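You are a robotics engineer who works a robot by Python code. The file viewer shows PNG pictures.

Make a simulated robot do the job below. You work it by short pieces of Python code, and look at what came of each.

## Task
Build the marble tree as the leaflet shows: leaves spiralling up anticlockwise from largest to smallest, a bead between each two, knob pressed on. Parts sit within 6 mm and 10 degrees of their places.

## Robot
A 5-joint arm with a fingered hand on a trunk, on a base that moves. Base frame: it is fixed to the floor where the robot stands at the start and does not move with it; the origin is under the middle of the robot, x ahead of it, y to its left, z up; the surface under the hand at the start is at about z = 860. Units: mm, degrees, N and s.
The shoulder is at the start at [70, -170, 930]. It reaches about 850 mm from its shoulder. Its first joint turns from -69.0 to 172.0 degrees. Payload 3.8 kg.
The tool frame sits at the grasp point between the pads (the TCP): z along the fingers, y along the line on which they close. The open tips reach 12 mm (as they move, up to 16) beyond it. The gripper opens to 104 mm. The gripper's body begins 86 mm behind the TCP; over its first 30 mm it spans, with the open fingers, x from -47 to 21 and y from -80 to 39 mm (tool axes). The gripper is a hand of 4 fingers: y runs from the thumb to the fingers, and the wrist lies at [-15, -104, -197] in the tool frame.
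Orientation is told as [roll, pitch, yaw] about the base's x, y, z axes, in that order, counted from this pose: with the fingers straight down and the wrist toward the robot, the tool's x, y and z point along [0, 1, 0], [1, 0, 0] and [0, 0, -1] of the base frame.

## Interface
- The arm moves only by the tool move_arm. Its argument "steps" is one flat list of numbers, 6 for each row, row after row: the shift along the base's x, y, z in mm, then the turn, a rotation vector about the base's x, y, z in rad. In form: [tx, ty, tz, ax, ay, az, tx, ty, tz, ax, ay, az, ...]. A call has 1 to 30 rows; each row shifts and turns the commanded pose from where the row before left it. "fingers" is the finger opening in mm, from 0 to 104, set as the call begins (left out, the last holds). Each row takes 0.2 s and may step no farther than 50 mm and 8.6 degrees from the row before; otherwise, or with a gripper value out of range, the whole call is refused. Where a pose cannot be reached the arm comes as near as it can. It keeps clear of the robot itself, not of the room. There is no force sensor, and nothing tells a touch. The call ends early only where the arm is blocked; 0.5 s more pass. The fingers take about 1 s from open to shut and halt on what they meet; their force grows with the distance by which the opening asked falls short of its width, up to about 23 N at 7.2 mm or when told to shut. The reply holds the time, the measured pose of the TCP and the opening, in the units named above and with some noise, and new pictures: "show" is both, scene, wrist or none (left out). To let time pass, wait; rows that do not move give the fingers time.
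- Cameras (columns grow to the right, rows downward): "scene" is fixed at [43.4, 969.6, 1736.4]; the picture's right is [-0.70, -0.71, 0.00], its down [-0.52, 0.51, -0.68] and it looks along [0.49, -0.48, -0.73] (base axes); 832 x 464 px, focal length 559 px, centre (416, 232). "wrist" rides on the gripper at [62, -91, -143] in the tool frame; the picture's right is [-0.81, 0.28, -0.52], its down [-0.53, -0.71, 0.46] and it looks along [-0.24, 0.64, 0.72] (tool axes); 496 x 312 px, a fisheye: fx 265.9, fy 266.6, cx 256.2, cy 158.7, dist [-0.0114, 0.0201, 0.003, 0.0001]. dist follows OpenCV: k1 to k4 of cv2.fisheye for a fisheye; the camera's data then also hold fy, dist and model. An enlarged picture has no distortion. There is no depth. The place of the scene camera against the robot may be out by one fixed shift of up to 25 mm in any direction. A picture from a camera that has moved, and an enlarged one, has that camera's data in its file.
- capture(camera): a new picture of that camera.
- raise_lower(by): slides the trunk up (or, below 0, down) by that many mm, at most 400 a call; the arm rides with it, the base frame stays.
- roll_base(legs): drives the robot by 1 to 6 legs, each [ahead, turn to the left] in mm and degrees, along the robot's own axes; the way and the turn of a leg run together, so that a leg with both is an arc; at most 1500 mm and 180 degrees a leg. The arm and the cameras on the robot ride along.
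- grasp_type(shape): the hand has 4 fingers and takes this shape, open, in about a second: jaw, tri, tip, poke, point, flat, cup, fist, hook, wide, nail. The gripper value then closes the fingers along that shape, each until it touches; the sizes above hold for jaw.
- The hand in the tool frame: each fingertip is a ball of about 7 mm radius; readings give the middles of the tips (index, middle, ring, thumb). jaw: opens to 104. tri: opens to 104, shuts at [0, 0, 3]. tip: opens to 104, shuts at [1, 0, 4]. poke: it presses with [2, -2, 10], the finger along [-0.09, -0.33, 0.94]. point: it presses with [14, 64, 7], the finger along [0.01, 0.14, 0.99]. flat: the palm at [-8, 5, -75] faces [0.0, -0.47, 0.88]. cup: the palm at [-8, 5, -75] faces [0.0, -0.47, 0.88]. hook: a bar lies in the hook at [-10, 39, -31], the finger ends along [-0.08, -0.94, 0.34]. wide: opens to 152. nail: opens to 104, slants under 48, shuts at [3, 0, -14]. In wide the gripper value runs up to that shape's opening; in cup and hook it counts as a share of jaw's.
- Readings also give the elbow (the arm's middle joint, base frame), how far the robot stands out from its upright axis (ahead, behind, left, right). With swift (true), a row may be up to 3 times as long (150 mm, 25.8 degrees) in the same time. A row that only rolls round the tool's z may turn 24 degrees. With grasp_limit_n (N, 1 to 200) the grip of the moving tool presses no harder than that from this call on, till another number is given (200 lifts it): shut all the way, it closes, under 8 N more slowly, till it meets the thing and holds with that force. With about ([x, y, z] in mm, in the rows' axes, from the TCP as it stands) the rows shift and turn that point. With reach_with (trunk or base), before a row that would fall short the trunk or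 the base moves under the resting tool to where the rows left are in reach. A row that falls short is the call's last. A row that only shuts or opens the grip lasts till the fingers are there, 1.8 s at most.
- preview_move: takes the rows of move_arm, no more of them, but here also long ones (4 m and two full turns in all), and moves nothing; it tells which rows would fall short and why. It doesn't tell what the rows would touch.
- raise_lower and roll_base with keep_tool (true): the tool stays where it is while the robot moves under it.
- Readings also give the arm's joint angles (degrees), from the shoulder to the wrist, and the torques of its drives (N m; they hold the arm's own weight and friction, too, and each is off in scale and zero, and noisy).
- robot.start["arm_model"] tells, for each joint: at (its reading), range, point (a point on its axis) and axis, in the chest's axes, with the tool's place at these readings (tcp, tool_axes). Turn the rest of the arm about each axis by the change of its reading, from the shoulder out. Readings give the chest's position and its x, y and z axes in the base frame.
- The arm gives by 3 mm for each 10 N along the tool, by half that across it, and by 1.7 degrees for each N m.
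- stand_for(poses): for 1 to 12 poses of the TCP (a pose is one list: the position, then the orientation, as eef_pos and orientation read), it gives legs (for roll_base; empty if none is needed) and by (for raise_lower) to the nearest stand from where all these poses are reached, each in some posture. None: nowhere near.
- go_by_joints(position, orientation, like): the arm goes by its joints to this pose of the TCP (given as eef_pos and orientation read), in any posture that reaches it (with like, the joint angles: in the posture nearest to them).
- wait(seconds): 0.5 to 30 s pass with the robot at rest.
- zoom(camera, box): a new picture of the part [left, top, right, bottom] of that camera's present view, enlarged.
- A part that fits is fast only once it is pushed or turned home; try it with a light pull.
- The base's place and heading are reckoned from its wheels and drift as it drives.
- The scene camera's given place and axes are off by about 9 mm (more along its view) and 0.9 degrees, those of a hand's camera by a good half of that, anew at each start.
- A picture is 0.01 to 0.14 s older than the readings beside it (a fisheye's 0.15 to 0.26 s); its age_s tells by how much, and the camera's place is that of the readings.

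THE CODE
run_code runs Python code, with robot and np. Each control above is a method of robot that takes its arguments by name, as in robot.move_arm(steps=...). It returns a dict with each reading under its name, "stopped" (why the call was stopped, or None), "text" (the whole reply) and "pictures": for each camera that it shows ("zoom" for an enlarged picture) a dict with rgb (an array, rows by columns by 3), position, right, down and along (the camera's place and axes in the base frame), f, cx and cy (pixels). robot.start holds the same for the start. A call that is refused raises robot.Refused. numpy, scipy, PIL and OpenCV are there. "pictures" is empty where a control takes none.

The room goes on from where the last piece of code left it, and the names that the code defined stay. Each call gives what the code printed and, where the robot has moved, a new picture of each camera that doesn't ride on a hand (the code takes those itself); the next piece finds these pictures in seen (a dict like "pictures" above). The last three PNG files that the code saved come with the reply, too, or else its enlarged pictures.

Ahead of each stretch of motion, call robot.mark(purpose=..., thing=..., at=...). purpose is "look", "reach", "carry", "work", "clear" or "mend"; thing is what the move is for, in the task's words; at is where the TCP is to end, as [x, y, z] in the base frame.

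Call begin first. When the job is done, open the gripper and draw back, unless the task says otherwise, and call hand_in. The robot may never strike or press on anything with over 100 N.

Request:
begin()

```text
The code runs in /workdir/runs/start0.
time_s: 0.0
eef_pos: [596.8, 25.9, 1154.8]
orientation: [0.0, 0.0, 0.0]
grip_width: 103.5
shape: jaw
fingertips: [[6.4, 57.6, 2.9], [-10.1, 59.0, 4.1], [-28.4, 58.5, -0.2], [-0.1, -59.0, 2.0]]
joint angles: [127.0, -17.0, 0.0, 16.8, 0.0, -106.8, 17.0]
joint torques: [16.01, 1.91, -0.96, 3.43, -0.09, 0.68, 0.14]
elbow: [313.7, -71.9, 1147.2]
trunk travel left (down, up): [-383.0, 557.0]
robot x, y, heading: [0.5, -2.0, 0.3]
stands out: [674.0, 272.0, 309.0, 309.0]
chest position: [-0.5, -0.2, 930.0]
chest axes: [[1.0, 0.0, 0.0], [0.0, 1.0, 0.0001], [0.0, -0.0001, 1.0]]
at 0 s; pictures: scene
```

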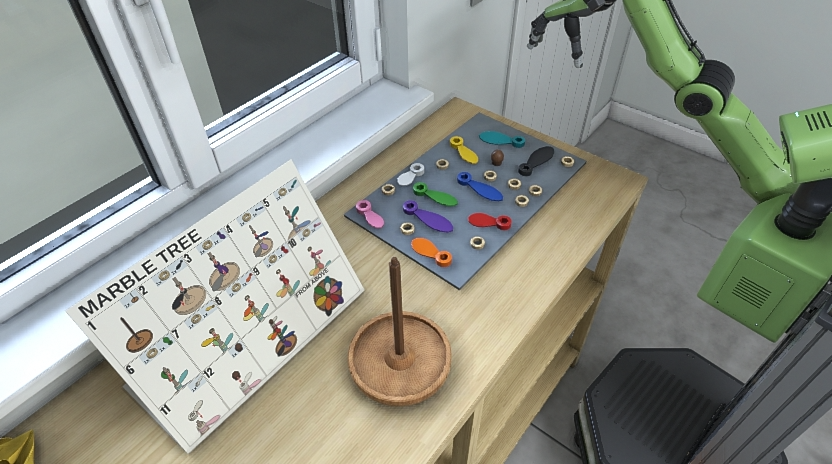

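```python
from PIL import Image
import json
print({k:(v if k!='pictures' else list(v.keys())) for k,v in robot.start.items()})
def sv(p,name):
    Image.fromarray(np.asarray(p['rgb']).astype(np.uint8)).save(name)
def z(box,name,cam='scene'):
    r=robot.zoom(camera=cam,box=box)
    p=r['pictures']['zoom']; sv(p,name); print({k:(v if k!='rgb' else v.shape) for k,v in p.items()})
    return p
L=z([60,150,370,460],'l.png')
M=z([335,100,600,300],'m.png')
B=z([320,240,480,420],'b.png')
```

```text
{'stopped': None, 'text': 'time_s: 0.0\neef_pos: [596.8, 25.9, 1154.8]\norientation: [0.0, 0.0, 0.0]\ngrip_width: 103.5\nshape: jaw\nfingertips: [[6.4, 57.6, 2.9], [-10.1, 59.0, 4.1], [-28.4, 58.5, -0.2], [-0.1, -59.0, 2.0]]\njoint angles: [127.0, -17.0, 0.0, 16.8, 0.0, -106.8, 17.0]\njoint torques: [16.01, 1.91, -0.96, 3.43, -0.09, 0.68, 0.14]\nelbow: [313.7, -71.9, 1147.2]\ntrunk travel left (down, up): [-383.0, 557.0]\nrobot x, y, heading: [0.5, -2.0, 0.3]\nstands out: [674.0, 272.0, 309.0, 309.0]\nchest position: [-0.5, -0.2, 930.0]\nchest axes: [[1.0, 0.0, 0.0], [0.0, 1.0, 0.0001], [0.0, -0.0001, 1.0]]', 'time_s': 0.0, 'eef_pos': [596.8, 25.9, 1154.8], 'orientation': [0.0, 0.0, 0.0], 'grip_width': 103.5, 'shape': 'jaw', 'fingertips': [[6.4, 57.6, 2.9], [-10.1, 59.0, 4.1], [-28.4, 58.5, -0.2], [-0.1, -59.0, 2.0]], 'joint angles': [127.0, -17.0, 0.0, 16.8, 0.0, -106.8, 17.0], 'joint torques': [16.01, 1.91, -0.96, 3.43, -0.09, 0.68, 0.14], 'elbow': [313.7, -71.9, 1147.2], 'trunk travel left (down, up)': [-383.0, 557.0], 'robot x, y, heading': [0.5, -2.0, 0.3], 'stands out': [674.0, 272.0, 309.0, 309.0], 'chest position': [-0.5, -0.2, 930.0], 'chest axes': [[1.0, 0.0, 0.0], [0.0, 1.0, 0.0001], [0.0, -0.0001, 1.0]], 'pictures': ['scene', 'wrist'], 'arm_model': {'at': [126.99, -16.97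, 0.0, 16.79, 0.0, -106.78, 16.97], 'range': [[-66.0, 170.0], [-23.0, 147.0], [0.0, 0.0], [2.0, 144.0], [0.0, 0.0], [-115.0, 115.0], [-172.0, 172.0]], 'point': [[70.0, -100.4, 0.1], [70.0, -169.5, 0.1], [147.8, -139.8, 58.7], [311.5, -70.4, 219.1], [385.7, -42.6, 272.3], [493.2, 11.3, 423.0], [526.3, 11.3, 379.0]], 'axis': [[0.0, -1.0, 0.0001], [0.6017, 0.0, -0.7987], [0.0, 0.0, 0.0], [0.2331, -0.9565, 0.1757], [0.0, 0.0, 0.0], [0.2331, -0.9565, 0.1757], [0.6018, 0.0, -0.7986]], 'slides': [False, False, False, False, False, False, False], 'tcp': [597.6, 26.3, 225.7], 'tool_axes': [[0.0, 1.0, 0.0], [1.0, 0.0, 0.0], [0.0, 0.0, -1.0]]}}
{'position': array([  43.4,  969.6, 1736.4]), 'right': array([-0.7041, -0.7101,  0.    ]), 'down': array([-0.5185,  0.5141, -0.6833]), 'along': array([ 0.4852, -0.4811, -0.7302]), 'f': 836.7, 'cx': 622.7, 'cy': 122.7, 'age_s': 0.096, 'rgb': (464, 832, 3)}
{'position': array([  43.4,  969.6, 1736.4]), 'right': array([-0.7041, -0.7101,  0.    ]), 'down': array([-0.5185,  0.5141, -0.6833]), 'along': array([ 0.4852, -0.4811, -0.7302]), 'f': 1296.9, 'cx': 296.5, 'cy': 306.2, 'age_s': 0.096, 'rgb': (464, 832, 3)}
{'position': array([  43.4,  969.6, 1736.4]), 'right': array([-0.7041, -0.7101,  0.    ]), 'down': array([-0.5185,  0.5141, -0.6833]), 'along': array([ 0.4852, -0.4811, -0.7302]), 'f': 1441.0, 'cx': 457.2, 'cy': -20.6, 'age_s': 0.096, 'rgb': (464, 832, 3)}
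at 0 s; pictures: l.png, m.png, b.png
```

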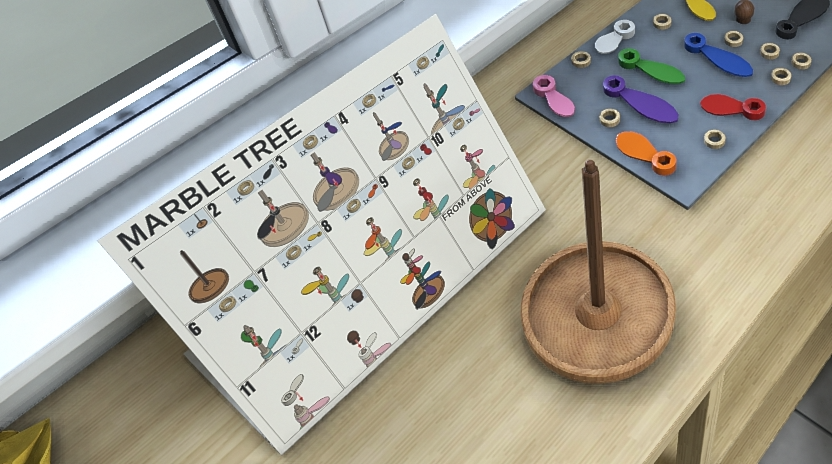

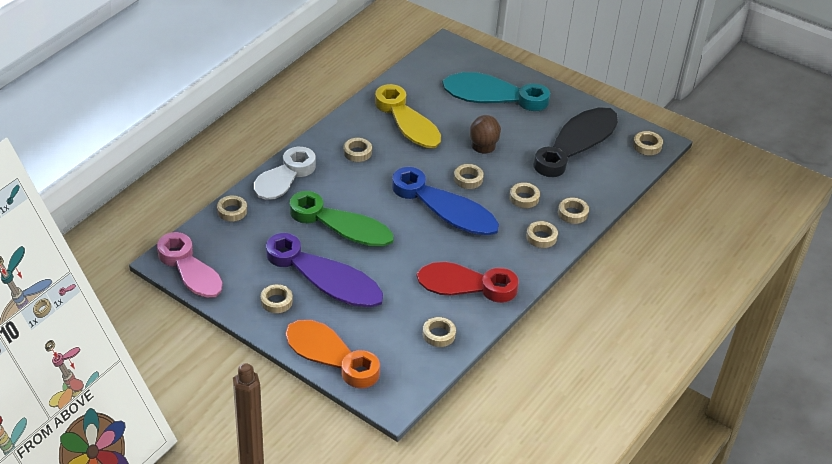

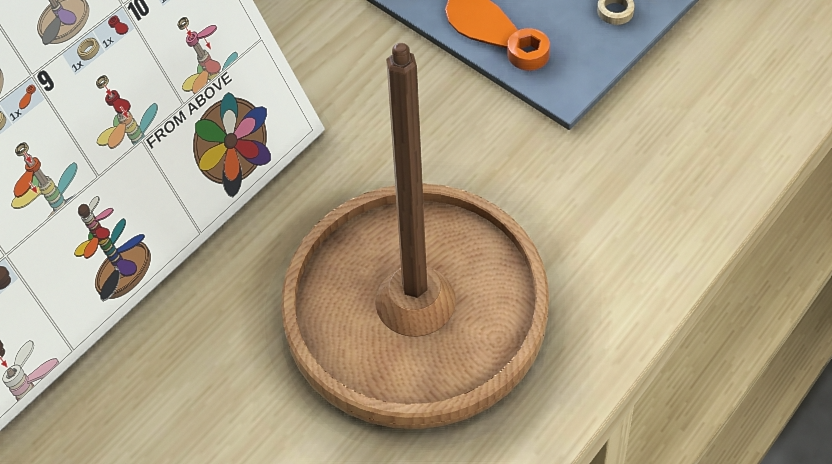

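```python
z([85,270,225,370],'l1.png')
z([170,200,310,300],'l2.png')
z([240,230,370,330],'l3.png')
```

```text
{'position': array([  43.4,  969.6, 1736.4]), 'right': array([-0.7041, -0.7101,  0.    ]), 'down': array([-0.5185,  0.5141, -0.6833]), 'along': array([ 0.4852, -0.4811, -0.7302]), 'f': 2593.9, 'cx': 1627.0, 'cy': -176.3, 'age_s': 0.096, 'rgb': (464, 832, 3)}
{'position': array([  43.4,  969.6, 1736.4]), 'right': array([-0.7041, -0.7101,  0.    ]), 'down': array([-0.5185,  0.5141, -0.6833]), 'along': array([ 0.4852, -0.4811, -0.7302]), 'f': 2593.9, 'cx': 1232.6, 'cy': 148.5, 'age_s': 0.096, 'rgb': (464, 832, 3)}
{'position': array([  43.4,  969.6, 1736.4]), 'right': array([-0.7041, -0.7101,  0.    ]), 'down': array([-0.5185,  0.5141, -0.6833]), 'along': array([ 0.4852, -0.4811, -0.7302]), 'f': 2593.9, 'cx': 931.0, 'cy': 9.3, 'age_s': 0.096, 'rgb': (464, 832, 3)}
at 0 s; pictures: l1.png, l2.png, l3.png
```

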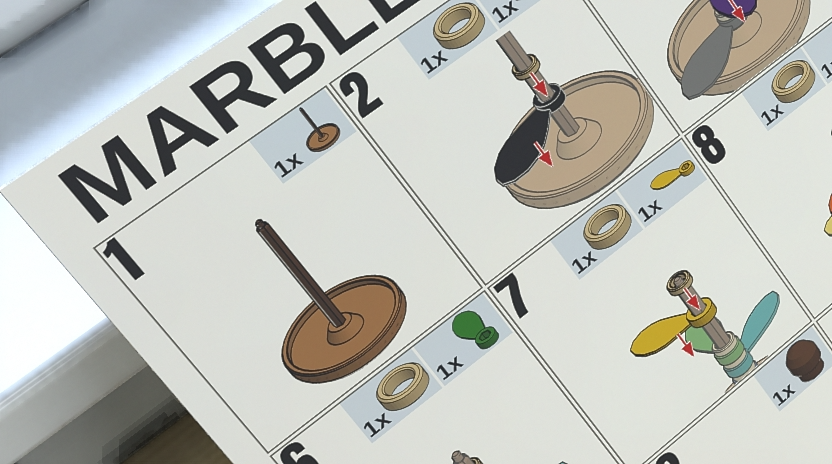

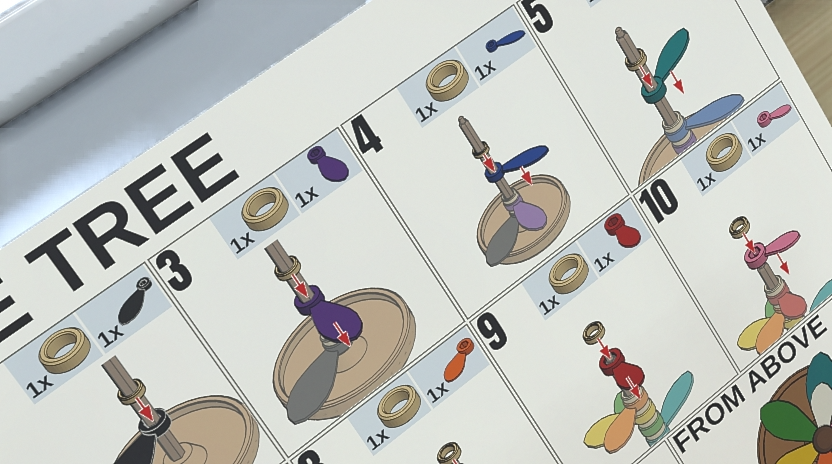

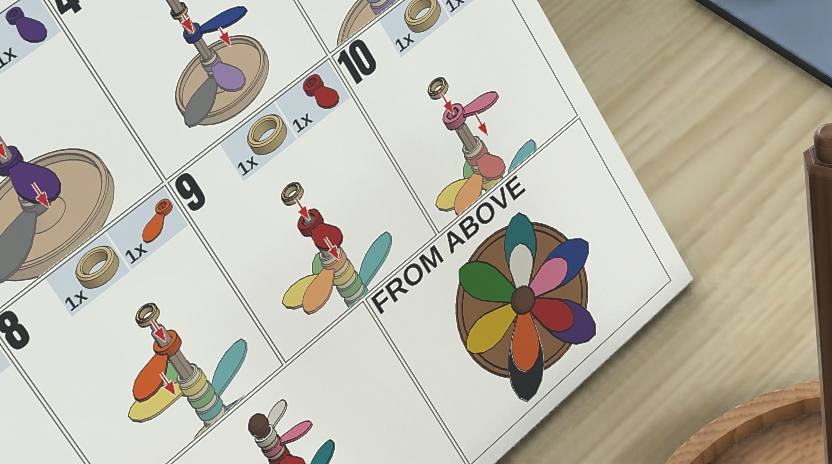

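```python
z([130,335,270,445],'l4.png')
z([200,290,340,380],'l5.png')
z([290,265,370,325],'l6.png')
```

```text
{'position': array([  43.4,  969.6, 1736.4]), 'right': array([-0.7041, -0.7101,  0.    ]), 'down': array([-0.5185,  0.5141, -0.6833]), 'along': array([ 0.4852, -0.4811, -0.7302]), 'f': 2358.0, 'cx': 1327.1, 'cy': -434.5, 'age_s': 0.096, 'rgb': (464, 832, 3)}
{'position': array([  43.4,  969.6, 1736.4]), 'right': array([-0.7041, -0.7101,  0.    ]), 'down': array([-0.5185,  0.5141, -0.6833]), 'along': array([ 0.4852, -0.4811, -0.7302]), 'f': 2882.1, 'cx': 1168.7, 'cy': -299.0, 'age_s': 0.096, 'rgb': (464, 832, 3)}
{'position': array([  43.4,  969.6, 1736.4]), 'right': array([-0.7041, -0.7101,  0.    ]), 'down': array([-0.5185,  0.5141, -0.6833]), 'along': array([ 0.4852, -0.4811, -0.7302]), 'f': 4323.1, 'cx': 1081.1, 'cy': -255.2, 'age_s': 0.096, 'rgb': (464, 832, 3)}
at 0 s; pictures: l4.png, l5.png, l6.png
```

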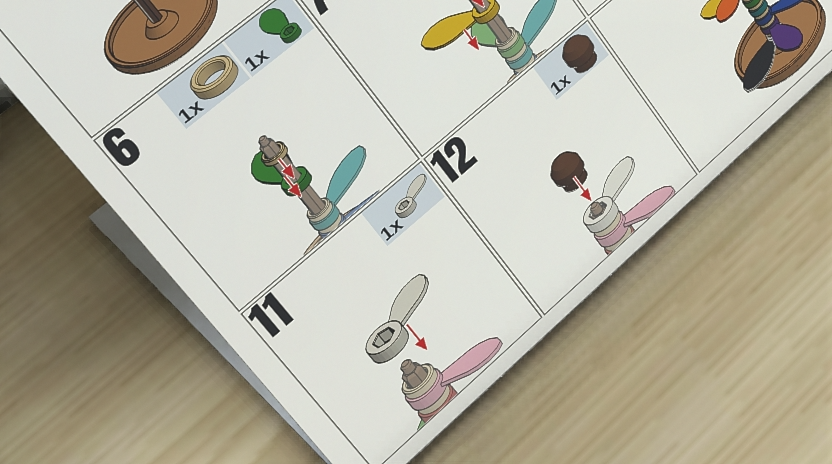

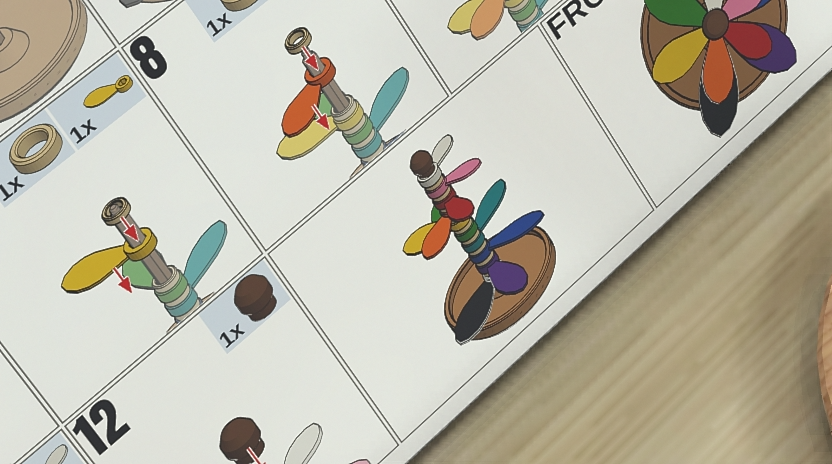

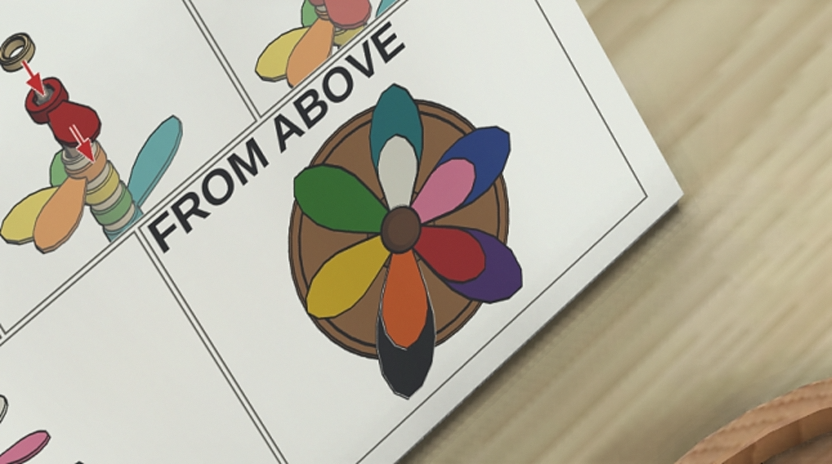

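```python
z([365,250,425,300],'s1.png')
z([365,330,435,380],'s2.png')
r=robot.capture(camera='wrist'); W0=r['pictures']['wrist']; print({k:(v if k!='rgb' else v.shape) for k,v in W0.items()})
Image.fromarray(W0['rgb']).resize((992,624),Image.LANCZOS).save('w.png')
S0=robot.start['pictures']['scene']
def ray(p,u,v):
    d=p['along']+p['right']*(u-p['cx'])/p['f']+p['down']*(v-p['cy'])/p['f']
    return d/np.linalg.norm(d)
def onz(p,u,v,zz):
    d=ray(p,u,v); return p['position']+d*(zz-p['position'][2])/d[2]
pts=dict(black=(550,157),purple=(283,245),blue=(408,177),teal=(534,93),green=(306,202),yellow=(390,94),orange=(361,364),red=(500,279),pink=(174,244),white=(299,157),knob=(485,130),
 b1=(648,140),b2=(573,207),b3=(542,231),b4=(524,192),b5=(468,173),b6=(358,146),b7=(232,205),b8=(277,295),b9=(439,328))
for k,v in pts.items(): print(k,onz(M,*v,875).round(0))
for v in [(130,267),(398,436),(692,143),(444,29)]: print('mat',onz(M,*v,863).round(0))
print('stem',onz(B,415,292,885), 'dish',onz(B,415,295,885))
for v in [(647,178),(457,97),(446,463)]: print('table',onz(S0,*v,860).round(0))
for v in [(189,453),(364,290)]: print('leaflet',onz(S0,*v,860).round(0))
```

```text
{'position': array([  43.4,  969.6, 1736.4]), 'right': array([-0.7041, -0.7101,  0.    ]), 'down': array([-0.5185,  0.5141, -0.6833]), 'along': array([ 0.4852, -0.4811, -0.7302]), 'f': 5187.7, 'cx': 610.9, 'cy': -167.0, 'age_s': 0.096, 'rgb': (464, 832, 3)}
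{'position': array([  43.4,  969.6, 1736.4]), 'right': array([-0.7041, -0.7101,  0.    ]), 'down': array([-0.5185,  0.5141, -0.6833]), 'along': array([ 0.4852, -0.4811, -0.7302]), 'f': 5187.7, 'cx': 564.5, 'cy': -909.4, 'age_s': 0.096, 'rgb': (464, 832, 3)}
{'position': array([ 506.1,   87.7, 1298.9]), 'right': array([ 0.2752, -0.8094,  0.5187]), 'down': array([-0.7127, -0.534 , -0.455 ]), 'along': array([ 0.6452, -0.2444, -0.7239]), 'f': 265.9, 'cx': 256.2, 'cy': 158.7, 'fy': 266.6, 'dist': array([-0.0114,  0.0201,  0.003 ,  0.0001]), 'model': 'fisheye', 'age_s': 0.216, 'rgb': (312, 496, 3)}
black [582.  72. 875.]
purple [681. 355. 875.]
blue [663. 198. 875.]
teal [659.  -0. 875.]
green [709. 297. 875.]
yellow [767. 111. 875.]
orange [527. 411. 875.]
red [507. 244. 875.]
pink [756. 428. 875.]
white [762. 254. 875.]
knob [656.  86. 875.]
b1 [527. -22. 875.]
b2 [520. 116. 875.]
b3 [520. 165. 875.]
b4 [567. 133. 875.]
b5 [625. 150. 875.]
b6 [731. 198. 875.]
b7 [757. 351. 875.]
b8 [638. 405. 875.]
b9 [507. 330. 875.]
mat [771. 470. 863.]
mat [457. 439. 863.]
mat [499. -64. 863.]
mat [815. -35. 863.]
stem [424.63668666 631.55279331 885.        ] dish [422.97574853 633.13503822 885.        ]
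table [ 366. -118.  860.]
table [910. -50. 860.]
table [245. 704. 860.]
leaflet [539. 979. 860.]
leaflet [587. 574. 860.]
at 0 s; pictures: s1.png, s2.png, w.png
```

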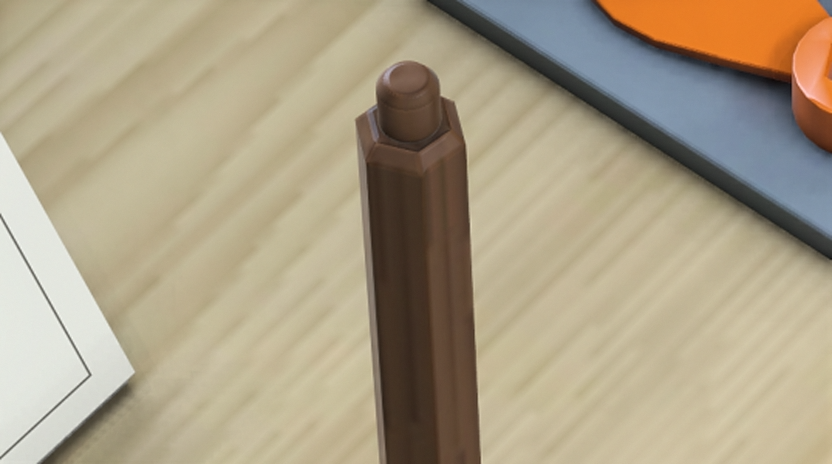

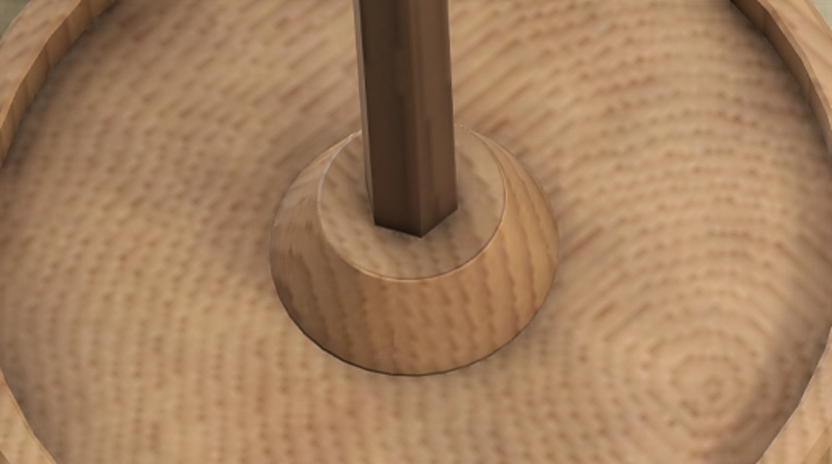

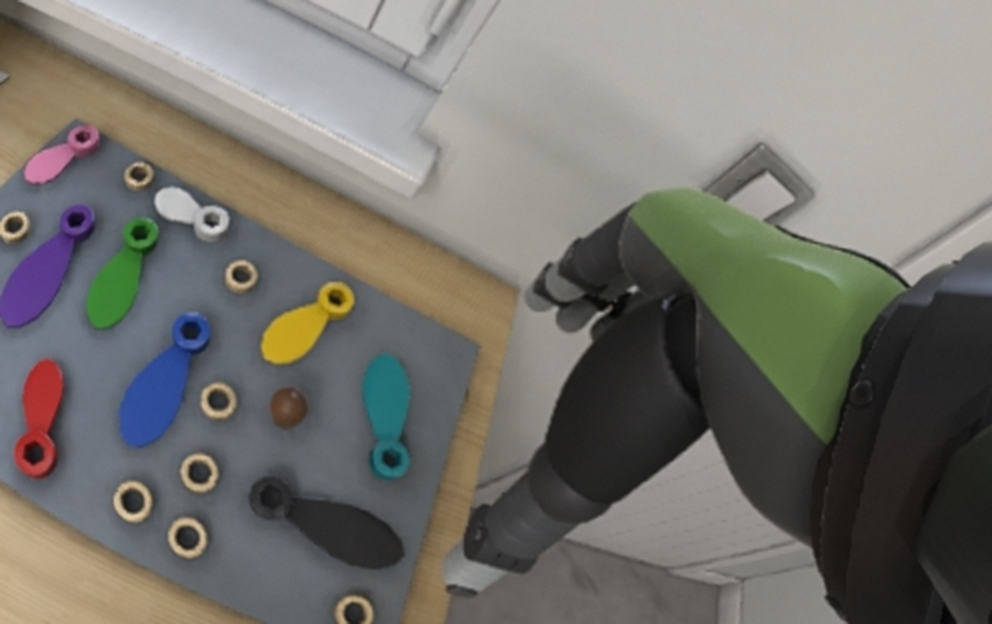

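```python
Z1=z([400,215,520,280],'a.png')
Z2=z([480,130,590,205],'b.png')
Z3=z([560,300,832,464],'c.png')
```

```text
{'position': array([  43.4,  969.6, 1736.4]), 'right': array([-0.7041, -0.7101,  0.    ]), 'down': array([-0.5185,  0.5141, -0.6833]), 'along': array([ 0.4852, -0.4811, -0.7302]), 'f': 3875.9, 'cx': 110.9, 'cy': 124.5, 'age_s': 0.096, 'rgb': (464, 832, 3)}
{'position': array([  43.4,  969.6, 1736.4]), 'right': array([-0.7041, -0.7101,  0.    ]), 'down': array([-0.5185,  0.5141, -0.6833]), 'along': array([ 0.4852, -0.4811, -0.7302]), 'f': 3458.5, 'cx': -320.2, 'cy': 631.0, 'age_s': 0.096, 'rgb': (464, 832, 3)}
{'position': array([  43.4,  969.6, 1736.4]), 'right': array([-0.7041, -0.7101,  0.    ]), 'down': array([-0.5185,  0.5141, -0.6833]), 'along': array([ 0.4852, -0.4811, -0.7302]), 'f': 1581.6, 'cx': -345.0, 'cy': -192.4, 'age_s': 0.096, 'rgb': (464, 832, 3)}
at 0 s; pictures: a.png, b.png, c.png
```

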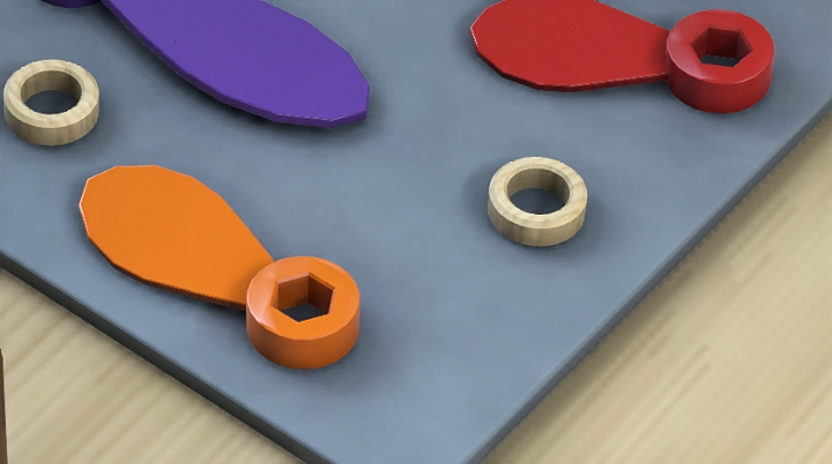

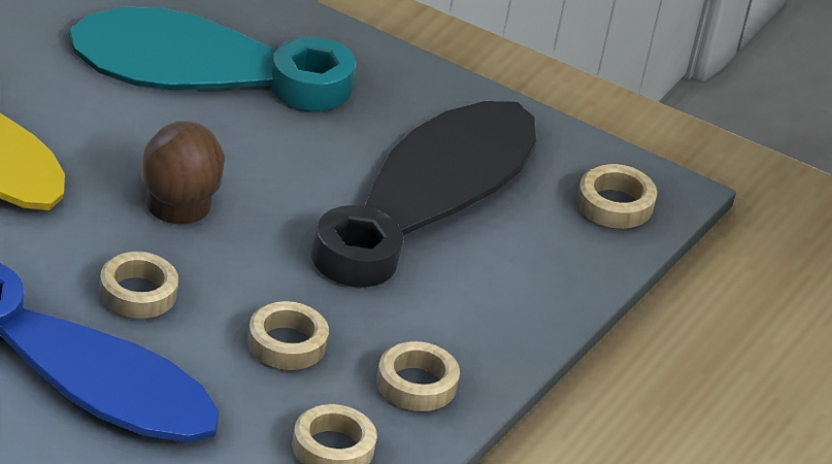

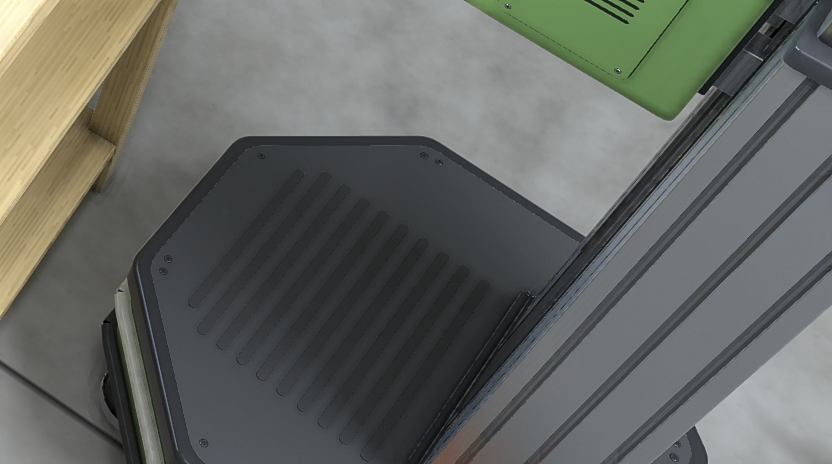

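```python
Zw1=z([40,180,200,300],'a.png','wrist')
Zw2=z([0,50,180,190],'b.png','wrist')
for st in ([0,0,-10,0,0,0]*25,[0,0,10,0,0,0]*25,[0,-10,0,0,0,0]*25,[-10,0,0,0,0,0]*25,[0,0,0,0,0,-0.05]*25):
    r=robot.preview_move(steps=st); print(st[:6],r['text'],'\n', [k for k in r])
```

```text
{'position': array([ 506.1,   87.7, 1298.9]), 'right': array([ 0.2752, -0.8094,  0.5187]), 'down': array([-0.7127, -0.534 , -0.455 ]), 'along': array([ 0.6452, -0.2444, -0.7239]), 'f': 502.8, 'cx': 603.8, 'cy': 30.4, 'age_s': 0.216, 'rgb': (496, 496, 3)}
{'position': array([ 506.1,   87.7, 1298.9]), 'right': array([ 0.2752, -0.8094,  0.5187]), 'down': array([-0.7127, -0.534 , -0.455 ]), 'along': array([ 0.6452, -0.2444, -0.7239]), 'f': 399.2, 'cx': 614.1, 'cy': 343.1, 'age_s': 0.216, 'rgb': (496, 496, 3)}
[0, 0, -10, 0, 0, 0] would fall short: row 1, 2, 3, 4, 5, 6, 7, 8, 9, 10, 11, 12, 13, 14, 15, 16, 17, 18, 19, 20, 22, 24 (row 1: the arm is stretched; short by 8.0 mm and 0.0 degrees; the last pose is in reach with the trunk moved by -250.0 mm; with reach_with the robot looks for a place from which the rows are in reach)
fingertips at the last pose, as now bent (base frame): [[656.0, 32.0, 903.0], [657.0, 15.0, 902.0], [657.0, -2.0, 906.0], [539.0, 26.0, 904.0]] 
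 ['stopped', 'text', 'would fall short', 'fingertips at the last pose, as now bent (base frame)', 'pictures']
[0, 0, 10, 0, 0, 0] would fall short: row 1, 2, 3, 4, 5, 6, 7, 8, 9, 10, 11, 12, 13, 14, 15, 16, 17, 18, 19, 20, 21, 22, 23, 24, 25 (row 1: the arm is stretched; short by 9.0 mm and 0.0 degrees; the last pose is in reach with the trunk moved by 250.0 mm; with reach_with the robot looks for a place from which the rows are in reach)
fingertips at the last pose, as now bent (base frame): [[656.0, 32.0, 1403.0], [657.0, 15.0, 1402.0], [657.0, -2.0, 1406.0], [539.0, 26.0, 1404.0]] 
 ['stopped', 'text', 'would fall short', 'fingertips at the last pose, as now bent (base frame)', 'pictures']
[0, -10, 0, 0, 0, 0] would fall short: row 2, 4, 9, 12, 15, 17, 23 (row 2: the arm is stretched; short by 10.0 mm and 0.0 degrees; no clear posture reaches the last pose from here; with reach_with the robot looks for a place from which the rows are in reach)
fingertips at the last pose, as now bent (base frame): [[656.0, -218.0, 1153.0], [657.0, -235.0, 1152.0], [657.0, -252.0, 1156.0], [539.0, -224.0, 1154.0]] 
 ['stopped', 'text', 'would fall short', 'fingertips at the last pose, as now bent (base frame)', 'pictures']
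[-10, 0, 0, 0, 0, 0] would fall short: row 1, 2, 3, 4, 5, 6, 7, 8, 9, 10, 11, 12, 13, 14, 15, 16, 17, 18, 19, 20, 21, 22, 23, 24, 25 (row 1: the arm is stretched; short by 7.0 mm and 0.0 degrees; no clear posture reaches the last pose from here; with reach_with the robot looks for a place from which the rows are in reach)
fingertips at the last pose, as now bent (base frame): [[406.0, 32.0, 1153.0], [407.0, 15.0, 1152.0], [407.0, -2.0, 1156.0], [289.0, 26.0, 1154.0]] 
 ['stopped', 'text', 'would fall short', 'fingertips at the last pose, as now bent (base frame)', 'pictures']
[0, 0, 0, 0, 0, -0.05] would fall short: row 6, 11, 19, 25 (row 6: joint 3 at its end (1 is at the shoulder); short by 2.0 mm and 4.0 degrees; no clear posture reaches the last pose from here; with reach_with the robot looks for a place from which the rows are in reach)
fingertips at the last pose, as now bent (base frame): [[622.0, -27.0, 1153.0], [606.0, -33.0, 1152.0], [590.0, -39.0, 1156.0], [579.0, 82.0, 1154.0]] 
 ['stopped', 'text', 'would fall short', 'fingertips at the last pose, as now bent (base frame)', 'pictures']
at 0 s; pictures: scene, a.png, b.png
```

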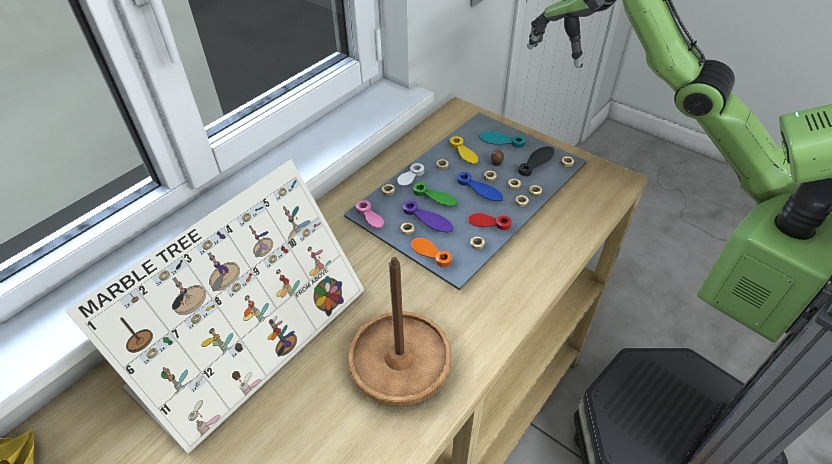

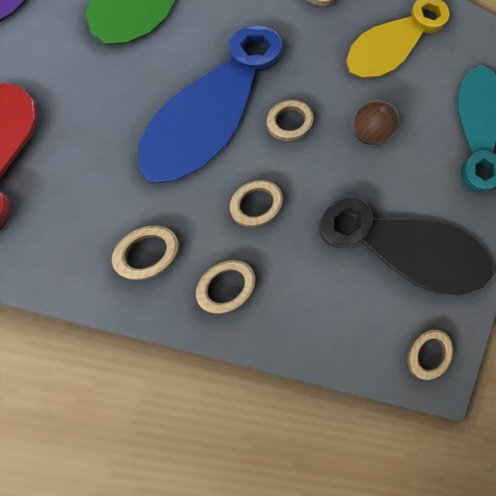

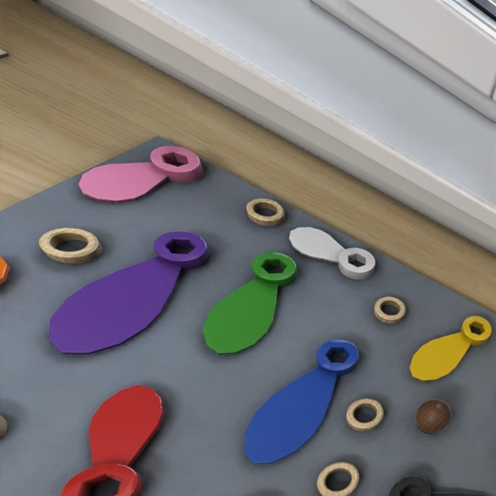

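```python
from scipy.spatial.transform import Rotation as Rot
from scipy.optimize import least_squares
import cv2, time
AM=robot.start['arm_model']
JI=[0,1,3,5,6]
Q0=np.array(AM['at'])[JI]; QR=np.array(AM['range'])[JI]
PT=np.array(AM['point'])[JI]; AX=np.array(AM['axis'])[JI]; AX=AX/np.linalg.norm(AX,axis=1)[:,None]
TCP0=np.array(AM['tcp']); RT0=np.array(AM['tool_axes']).T
def rod(a,t):
    K=np.array([[0,-a[2],a[1]],[a[2],0,-a[0]],[-a[1],a[0],0]]); return np.eye(3)+np.sin(t)*K+(1-np.cos(t))*K@K
def Rz(d): return rod([0,0,1],np.radians(d))
def fkc(q,full=False):
    R=np.eye(3); t=np.zeros(3); ps=[]
    for i in range(5):
        ps.append(R@PT[i]+t)
        Ri=rod(AX[i],np.radians(q[i]-Q0[i]))
        t=t+R@(PT[i]-Ri@PT[i]); R=R@Ri
    return (R@TCP0+t,R@RT0,ps) if full else (R@TCP0+t,R@RT0)
def ori2R(o): return Rot.from_euler('xyz',o,degrees=True).as_matrix()@RT0
def R2ori(R): return Rot.from_matrix(R@RT0.T).as_euler('xyz',degrees=True)
p,R,ps=fkc([0,0,0,0,0],True); print(p.round(1),R.round(3),np.round(ps,1),sep='\n')
tips=dict(black=(614,112),purple=(381,300),blue=(497,229),teal=(444,84),green=(392,241),yellow=(438,145),orange=(288,326),red=(418,273),pink=(217,294),white=(257,194))
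for k,v in tips.items():
    h=onz(M,*pts[k],878); t=onz(M,*v,868); d=t-h
    print(k,h.round(0),np.hypot(*d[:2]).round(0),np.degrees(np.arctan2(d[1],d[0])).round(0))
for zz in (200,250,300,350):
    print(zz,[onz(Z3,*v,zz)[:2].round(0) for v in [(240,137),(428,137),(585,238),(133,262),(175,455),(700,430)]])
print('leg',onz(Z3,100,192,0), 'wheel',onz(Z3,102,380,60))
```

```text
[  34.6 -154.6 -843.3]
[[ 0.     0.799 -0.602]
 [ 1.    -0.    -0.   ]
 [-0.    -0.602 -0.799]]
[[ 7.000e+01 -1.004e+02  1.000e-01]
 [ 7.000e+01 -1.695e+02  1.000e-01]
 [ 9.960e+01 -1.695e+02 -3.393e+02]
 [ 7.000e+01 -1.696e+02 -6.229e+02]
 [ 6.990e+01 -1.696e+02 -6.779e+02]]
black [580.  75. 878.] 118.0 -88.0
purple [679. 357. 878.] 110.0 -169.0
blue [661. 200. 878.] 106.0 -173.0
teal [657.   3. 878.] 98.0 28.0
green [707. 299. 878.] 94.0 -163.0
yellow [764. 114. 878.] 86.0 168.0
orange [525. 413. 878.] 83.0 5.0
red [506. 246. 878.] 76.0 32.0
pink [753. 430. 878.] 70.0 173.0
white [759. 256. 878.] 61.0 92.0
200 [array([ 249., -152.]), array([ 102., -300.]), array([ -74., -303.]), array([248.,  61.]), array([106., 203.]), array([-240., -181.])]
250 [array([ 242., -115.]), array([ 100., -259.]), array([ -70., -261.]), array([241.,  90.]), array([104., 228.]), array([-230., -143.])]
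300 [array([236., -79.]), array([  98., -218.]), array([ -66., -220.]), array([235., 120.]), array([102., 253.]), array([-221., -106.])]
350 [array([229., -42.]), array([  96., -176.]), array([ -62., -179.]), array([228., 150.]), array([100., 278.]), array([-212.,  -68.])]
leg [ 3.55460003e+02 -1.07463387e+02  2.27373675e-13] wheel [212.416786   119.41909391  60.        ]
at 0 s; pictures: none, as the robot has not moved
```

```python
pz,Rzero,psz=fkc([0,0,0,0,0],True)
WT=Rzero.T@(np.array([psz[3][0],-169.55,psz[3][2]])-pz); AT=Rzero.T@np.array([0,0,-1.]); NT0=Rzero.T@np.array([0,-1.,0])
SH=np.array([70,-169.55,0.1]); L2=np.hypot(29.6,283.6); off=np.arctan2(-29.6,283.6)
def Rg(psi,th): return Rz(psi)@rod([1,0,0],np.radians(th))@RT0
ZS=np.arange(547,1488,3.)
def ik6(p,R,zs=ZS,mar=3):
    # p,R in robot frame (z from floor). returns list of (q,chest z,elbow)
    W=p+R@WT; a=R@AT
    D=W[None,:]-SH[None,:]-np.outer(zs,[0,0,1]); n0=np.cross(a,D); nn=np.linalg.norm(n0,axis=1); n0/=nn[:,None]
    out=[]
    for s in (1,-1):
      for s2 in (1,-1):
        n=s*n0
        c2=-n[:,1]; sn=s2*np.sqrt(np.clip(1-c2*c2,1e-12,1))
        # b=(cos j1,0,sin j1); u0=(sin j1,0,-cos j1); n=-y*c2 - u0*s2 ; u=u0*c2 - y*s2
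        u0=-np.stack([n[:,0],0*c2,n[:,2]],1)/sn[:,None]
        b=np.stack([-u0[:,2],0*c2,u0[:,0]],1)
        u=u0*c2[:,None]-np.outer(sn,[0,1,0])
        E=339.4*u+29.6*b
        res=np.linalg.norm(D-E,axis=1)-L2
        for i in np.nonzero((res[:-1]*res[1:]<0)&(np.abs(res[:-1]-res[1:])<40))[0]:
            w=res[i]/(res[i]-res[i+1]); I=lambda X:X[i]*(1-w)+X[i+1]*w
            uu,bb,nv,u00=I(u),I(b),I(n),I(u0); f=I(D)-I(E)
            j1=np.degrees(np.arctan2(u00[0],-u00[2])); j2=np.degrees(np.arctan2(I(sn),I(c2)))
            j3=np.degrees(np.arctan2(f@bb,f@uu)-off)
            j4=(np.degrees(np.arctan2(a@bb,a@uu))-j3+180)%360-180
            nt=R@NT0; j5=np.degrees(np.arctan2(np.cross(nv,nt)@a,nv@nt))
            q=np.array([j1,j2,j3,j4,j5])
            if np.all(q>QR[:,0]+mar)&np.all(q<QR[:,1]-mar): out.append((q,I(zs),I(E)+SH+[0,0,I(zs)]))
    return out
for q in ([30,40,50,-30,20],[60,80,70,-60,-100],[100,-10,30,-80,60]):
    p,R=fkc(q); print(q,[(s[0].round(1),round(s[1],1)) for s in ik6(p+[0,0,1100],R)])
psis=np.arange(-180,180,10)
for th in (35,50):
  print('tilt',th,'  psi -180..170')
  for y in (100,-100,-300,-500,-700):
    for x in (-200,0,200,400,600):
        s=''
        for ps_ in psis:
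            so=[o for o in ik6(np.array([x,y,872.]),Rg(ps_,th)) if o[2][2]>950]
            s+=('#' if any(o[1]<1240 for o in so) else '+') if so else '.'
        print('%5d %5d '%(x,y),s[:18],s[18:])
```

```text
[30, 40, 50, -30, 20] [(array([ 87. ,  41.7,  55. , -79.6, -16.4]), np.float64(629.1)), (array([ 30.1,  40. ,  49.9, -29.9,  20. ]), np.float64(1100.0))]
[60, 80, 70, -60, -100] [(array([  60.,   80.,   70.,  -60., -100.]), np.float64(1099.8))]
[100, -10, 30, -80, 60] [(array([100., -10.,  30., -80.,  60.]), np.float64(1100.0))]
tilt 35   psi -180..170
 -200   100  .................. ..................
    0   100  .................. ..................
  200   100  .................. ..................
  400   100  .................. ..................
  600   100  .................. ..................
 -200  -100  .................. ..................
    0  -100  .................. ..................
  200  -100  ..............+... ..................
  400  -100  .................. ..................
  600  -100  .................. ..................
 -200  -300  ...............+.. ..................
    0  -300  .................. ..................
  200  -300  ...............+++ +.................
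  400  -300  ............#+##+# #######...........
  600  -300  ..............#... ..................
 -200  -500  +................. ..................
    0  -500  .++...........++++ ..................
  200  -500  ..............++++ ++...............+
  400  -500  ......#++++.++++++ #####.............
  600  -500  ..........+.#..#.. ..................
 -200  -700  ..+....#.......... ..................
    0  -700  ..........++++#... ..................
  200  -700  .+++++....+++++##. ..................
  400  -700  ...#++++++.+####.. ..................
  600  -700  ........#......... ..................
tilt 50   psi -180..170
 -200   100  .................. ..................
    0   100  .................. ..................
  200   100  .................. ..................
  400   100  .................. ..................
  600   100  .................. ..................
 -200  -100  .................. ............+.....
    0  -100  .................. ..................
  200  -100  .............+.... ..................
  400  -100  .................. ..................
  600  -100  .................. ..................
 -200  -300  .................. ..................
    0  -300  ...............+.. ..................
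  200  -300  ...............+++ +.................
  400  -300  .............++++# #####.............
  600  -300  ............+##... ..................
 -200  -500  .................. .................+
    0  -500  ++............++++ .................+
  200  -500  .............+++++ ++#...........+...
  400  -500  ......###...++++## ##................
  600  -500  ...........#...... ..................
 -200  -700  +................. ..................
    0  -700  +++........+#..... ................++
  200  -700  ....+......+++#... ..................
  400  -700  ...###++.+++###... ..................
  600  -700  ........#.##...... ..................
at 0 s; pictures: none, as the robot has not moved
```

```python
robot.mark(purpose="reach",thing="black leaf",at=[580,75,872])
r=robot.grasp_type(shape='tip'); print(r['text'])
r=robot.capture(camera='wrist'); W1=r['pictures']['wrist']; print(r['text'])
Image.fromarray(W1['rgb']).resize((992,624),Image.LANCZOS).save('w.png')
Zh=z([500,0,640,80],'a.png')
Zh2=z([200,90,400,310],'b.png','wrist')
```

```text
time_s: 0.9
eef_pos: [596.7, 26.0, 1154.8]
orientation: [0.0, 0.0, 0.0]
grip_width: 103.4
shape: tip
fingertips: [[1.0, 57.7, 2.1], [-8.5, -3.4, -42.1], [-25.3, -6.9, -50.3], [-0.1, -59.0, 2.0]]
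joint angles: [127.0, -17.0, 0.0, 16.7, 0.0, -106.8, 17.0]
joint torques: [16.21, 1.98, -0.76, 3.59, -0.05, 0.6, 0.15]
elbow: [313.9, -70.0, 1150.2]
trunk travel left (down, up): [-383.0, 557.0]
robot x, y, heading: [0.5, -2.0, 0.3]
stands out: [665.0, 272.0, 309.0, 309.0]
chest position: [-0.5, -0.2, 930.0]
chest axes: [[1.0, 0.0, 0.0], [0.0, 1.0, 0.0001], [0.0, -0.0001, 1.0]]
taken
{'position': array([  43.4,  969.6, 1736.4]), 'right': array([-0.7041, -0.7101,  0.    ]), 'down': array([-0.5185,  0.5141, -0.6833]), 'along': array([ 0.4852, -0.4811, -0.7302]), 'f': 3242.3, 'cx': -477.2, 'cy': 1345.6, 'age_s': 0.129, 'rgb': (464, 832, 3)}
{'position': array([ 506.1,   87.8, 1298.9]), 'right': array([ 0.2752, -0.8094,  0.5188]), 'down': array([-0.7128, -0.534 , -0.4548]), 'along': array([ 0.6451, -0.2446, -0.7239]), 'f': 488.8, 'cx': 139.2, 'cy': 143.7, 'age_s': 0.215, 'rgb': (496, 496, 3)}
at 1 s; pictures: scene, w.png, a.png, b.png
```

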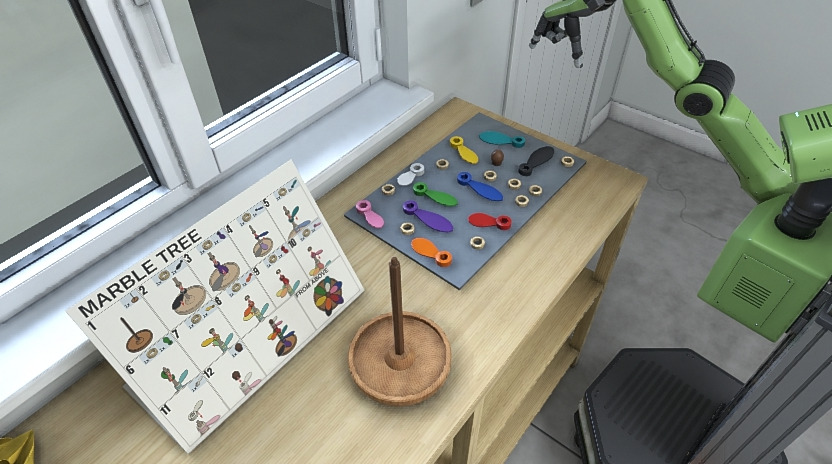

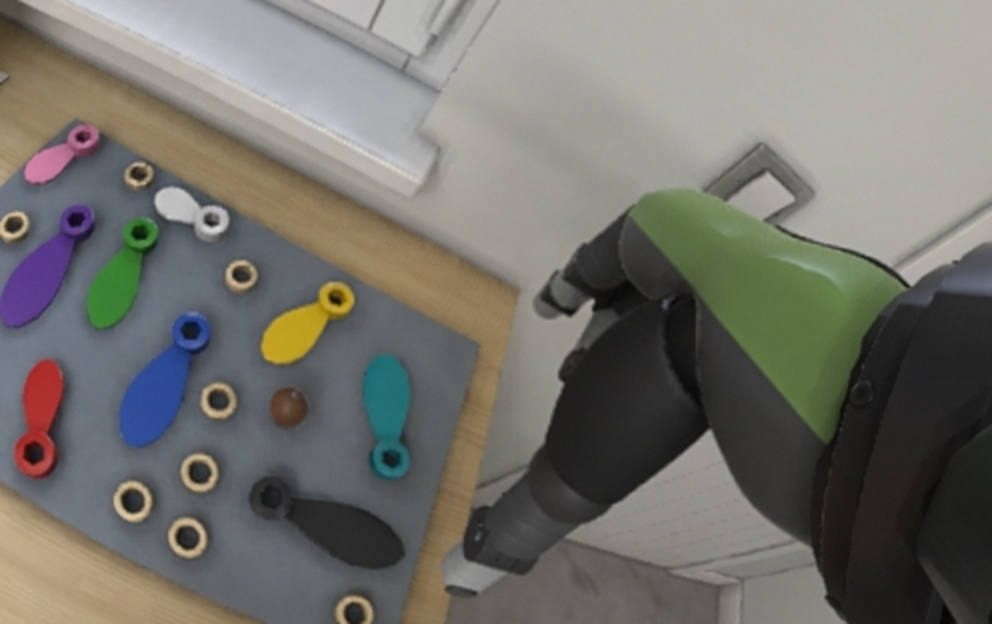

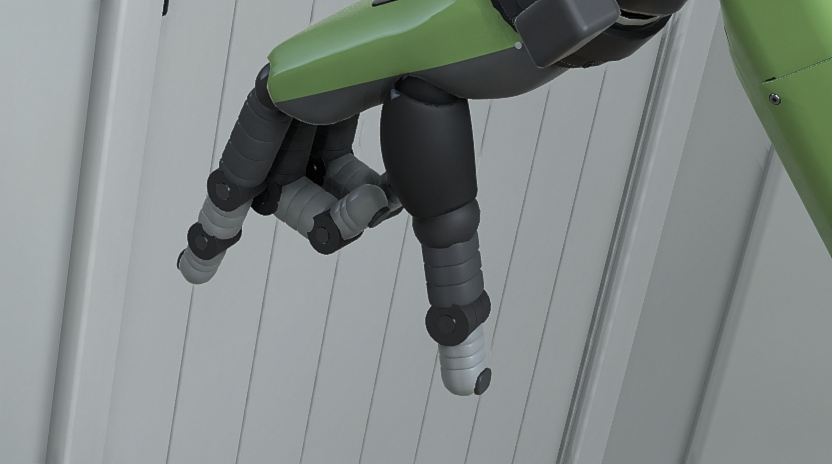

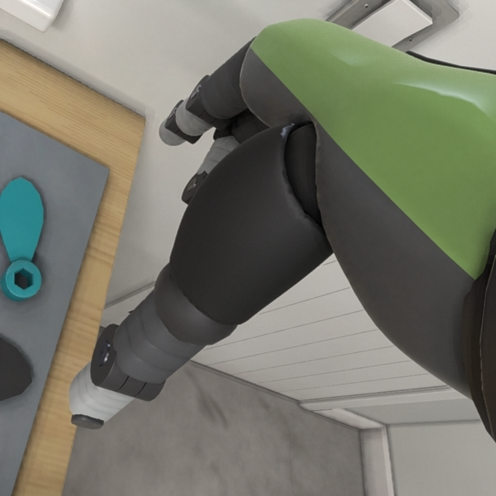

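```python
def proj(p,X):
    d=np.atleast_2d(X)-p['position']; c=np.stack([d@p['right'],d@p['down'],d@p['along']],1)
    if p.get('model')=='fisheye':
        r=np.hypot(c[:,0],c[:,1]); t=np.arctan2(r,c[:,2]); k=p['dist']
        td=t*(1+k[0]*t**2+k[1]*t**4+k[2]*t**6+k[3]*t**8)
        return np.stack([p['cx']+p['f']*td*c[:,0]/r,p['cy']+p['fy']*td*c[:,1]/r],1)
    return np.stack([p['cx']+p['f']*c[:,0]/c[:,2],p['cy']+p['f']*c[:,1]/c[:,2]],1)
def tri(obs):
    A=np.zeros((3,3)); b=np.zeros(3)
    for p,u,v in obs:
        d=ray(p,u,v); P=np.eye(3)-np.outer(d,d); A+=P; b+=P@p['position']
    X=np.linalg.solve(A,b)
    return X,[round(float(np.linalg.norm(np.cross(X-p['position'],ray(p,u,v)))),1) for p,u,v in obs]
for n,a,b in [('black',(358,233),(347,218)),('b1',(618,185),(431,354)),('b2',(418,362),(225,286)),('b4',(288,321),(256,202)),('b5',(139,271),(290,119))]:
    print(n,tri([(Z2,*a),(Zw1,*b)]))
for n,a,b in [('pink',(174,244),(175,160)),('purple',(283,245),(180,246)),('white',(299,157),(357,260)),('yellow',(390,94),(477,328))]:
    print(n,tri([(M,*a),(Zw2,*b)]))
print('tips',proj(Zh,np.array([[596.7+57.7,27,1152.7],[596.7-59,25.9,1152.8]])))
# stem top: vertical over its foot
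for zf in (885,895,905):
    f=onz(B,414,287,zf)
    rs=least_squares(lambda x:proj(B,[f[0],f[1],x[0]])[0]-[401,47],[1080]); print('foot',f.round(0),'top',rs.x,rs.fun)
# leaflet
a=onz(S0,189,453,860); b=onz(S0,364,290,860); e=(b-a)/np.linalg.norm(b-a); nrm=np.array([-e[1],e[0],0])
rs=least_squares(lambda x:np.r_[proj(S0,a+x[0]*nrm+[0,0,x[1]])[0]-[66,310],proj(S0,b+x[0]*nrm+[0,0,x[1]])[0]-[291,159]],[100,200]); print('leaflet',a,b,nrm,rs.x,rs.fun)
z([330,0,560,160],'a.png')
```

```text
black (array([586.87437993,  74.24478045, 876.67249383]), [6.6, 6.6])
b1 (array([534.69033051, -25.92501822, 870.27734435]), [5.0, 5.0])
b2 (array([525.52346148, 115.22467206, 874.76554909]), [4.8, 4.8])
b4 (array([573.63273823, 131.27198574, 875.40675794]), [5.1, 5.1])
b5 (array([631.29426467, 148.37264714, 875.80377509]), [5.3, 5.3])
pink (array([758.86095573, 429.02374994, 879.08591593]), [5.2, 5.2])
purple (array([684.91655857, 357.4231723 , 879.70600631]), [5.7, 5.7])
white (array([767.10514028, 254.55027009, 878.89428746]), [6.6, 6.6])
yellow (array([772.30532991, 112.01263986, 878.78460751]), [6.8, 6.8])
tips [[182.019886   235.89178902]
 [455.21226743 353.57507705]]
foot [428. 629. 885.] top [1134.55354803] [ 3.04040227 -0.12617497]
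foot [423. 633. 895.] top [1141.62245158] [ 3.04040228 -0.12617492]
foot [419. 637. 905.] top [1148.69135518] [ 3.04040228 -0.12617492]
leaflet [539.39042546 978.80595117 860.        ] [587.00835902 573.89710165 860.        ] [0.99315584 0.11679673 0.        ] [148.15629586 254.01783236] [ 0.21252162  0.1949118  -0.21831053 -0.30227627]
{'position': array([  43.4,  969.6, 1736.4]), 'right': array([-0.7041, -0.7101,  0.    ]), 'down': array([-0.5185,  0.5141, -0.6833]), 'along': array([ 0.4852, -0.4811, -0.7302]), 'f': 1621.2, 'cx': 331.9, 'cy': 672.8, 'age_s': 0.129, 'rgb': (464, 832, 3)}
at 1 s; pictures: a.png
```

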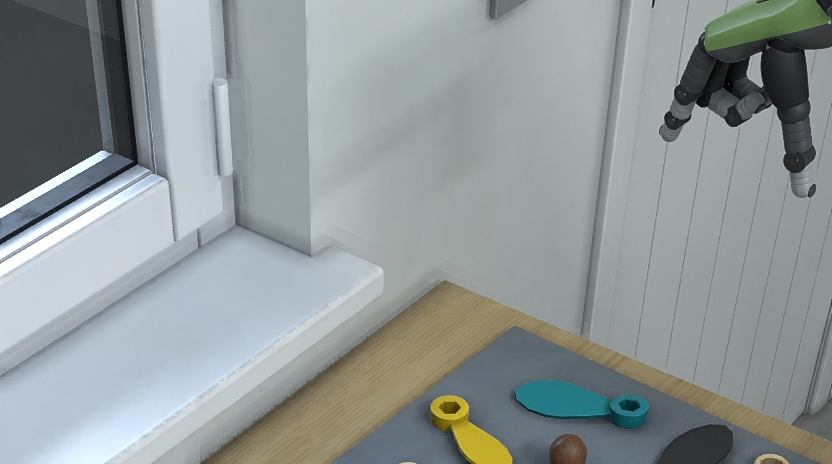

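```python
Zs2=z([385,335,415,365],'a.png')
Zs1=z([380,252,410,277],'b.png')
Zo=z([405,233,460,270],'c.png')
```

```text
{'position': array([  43.4,  969.6, 1736.4]), 'right': array([-0.7041, -0.7101,  0.    ]), 'down': array([-0.5185,  0.5141, -0.6833]), 'along': array([ 0.4852, -0.4811, -0.7302]), 'f': 8646.2, 'cx': 663.5, 'cy': -1593.1, 'age_s': 0.129, 'rgb': (464, 832, 3)}
{'position': array([  43.4,  969.6, 1736.4]), 'right': array([-0.7041, -0.7101,  0.    ]), 'down': array([-0.5185,  0.5141, -0.6833]), 'along': array([ 0.4852, -0.4811, -0.7302]), 'f': 8944.3, 'cx': 752.0, 'cy': -288.0, 'age_s': 0.129, 'rgb': (464, 832, 3)}
{'position': array([  43.4,  969.6, 1736.4]), 'right': array([-0.7041, -0.7101,  0.    ]), 'down': array([-0.5185,  0.5141, -0.6833]), 'along': array([ 0.4852, -0.4811, -0.7302]), 'f': 7010.4, 'cx': 209.1, 'cy': -12.5, 'age_s': 0.129, 'rgb': (464, 832, 3)}
at 1 s; pictures: a.png, b.png, c.png
```

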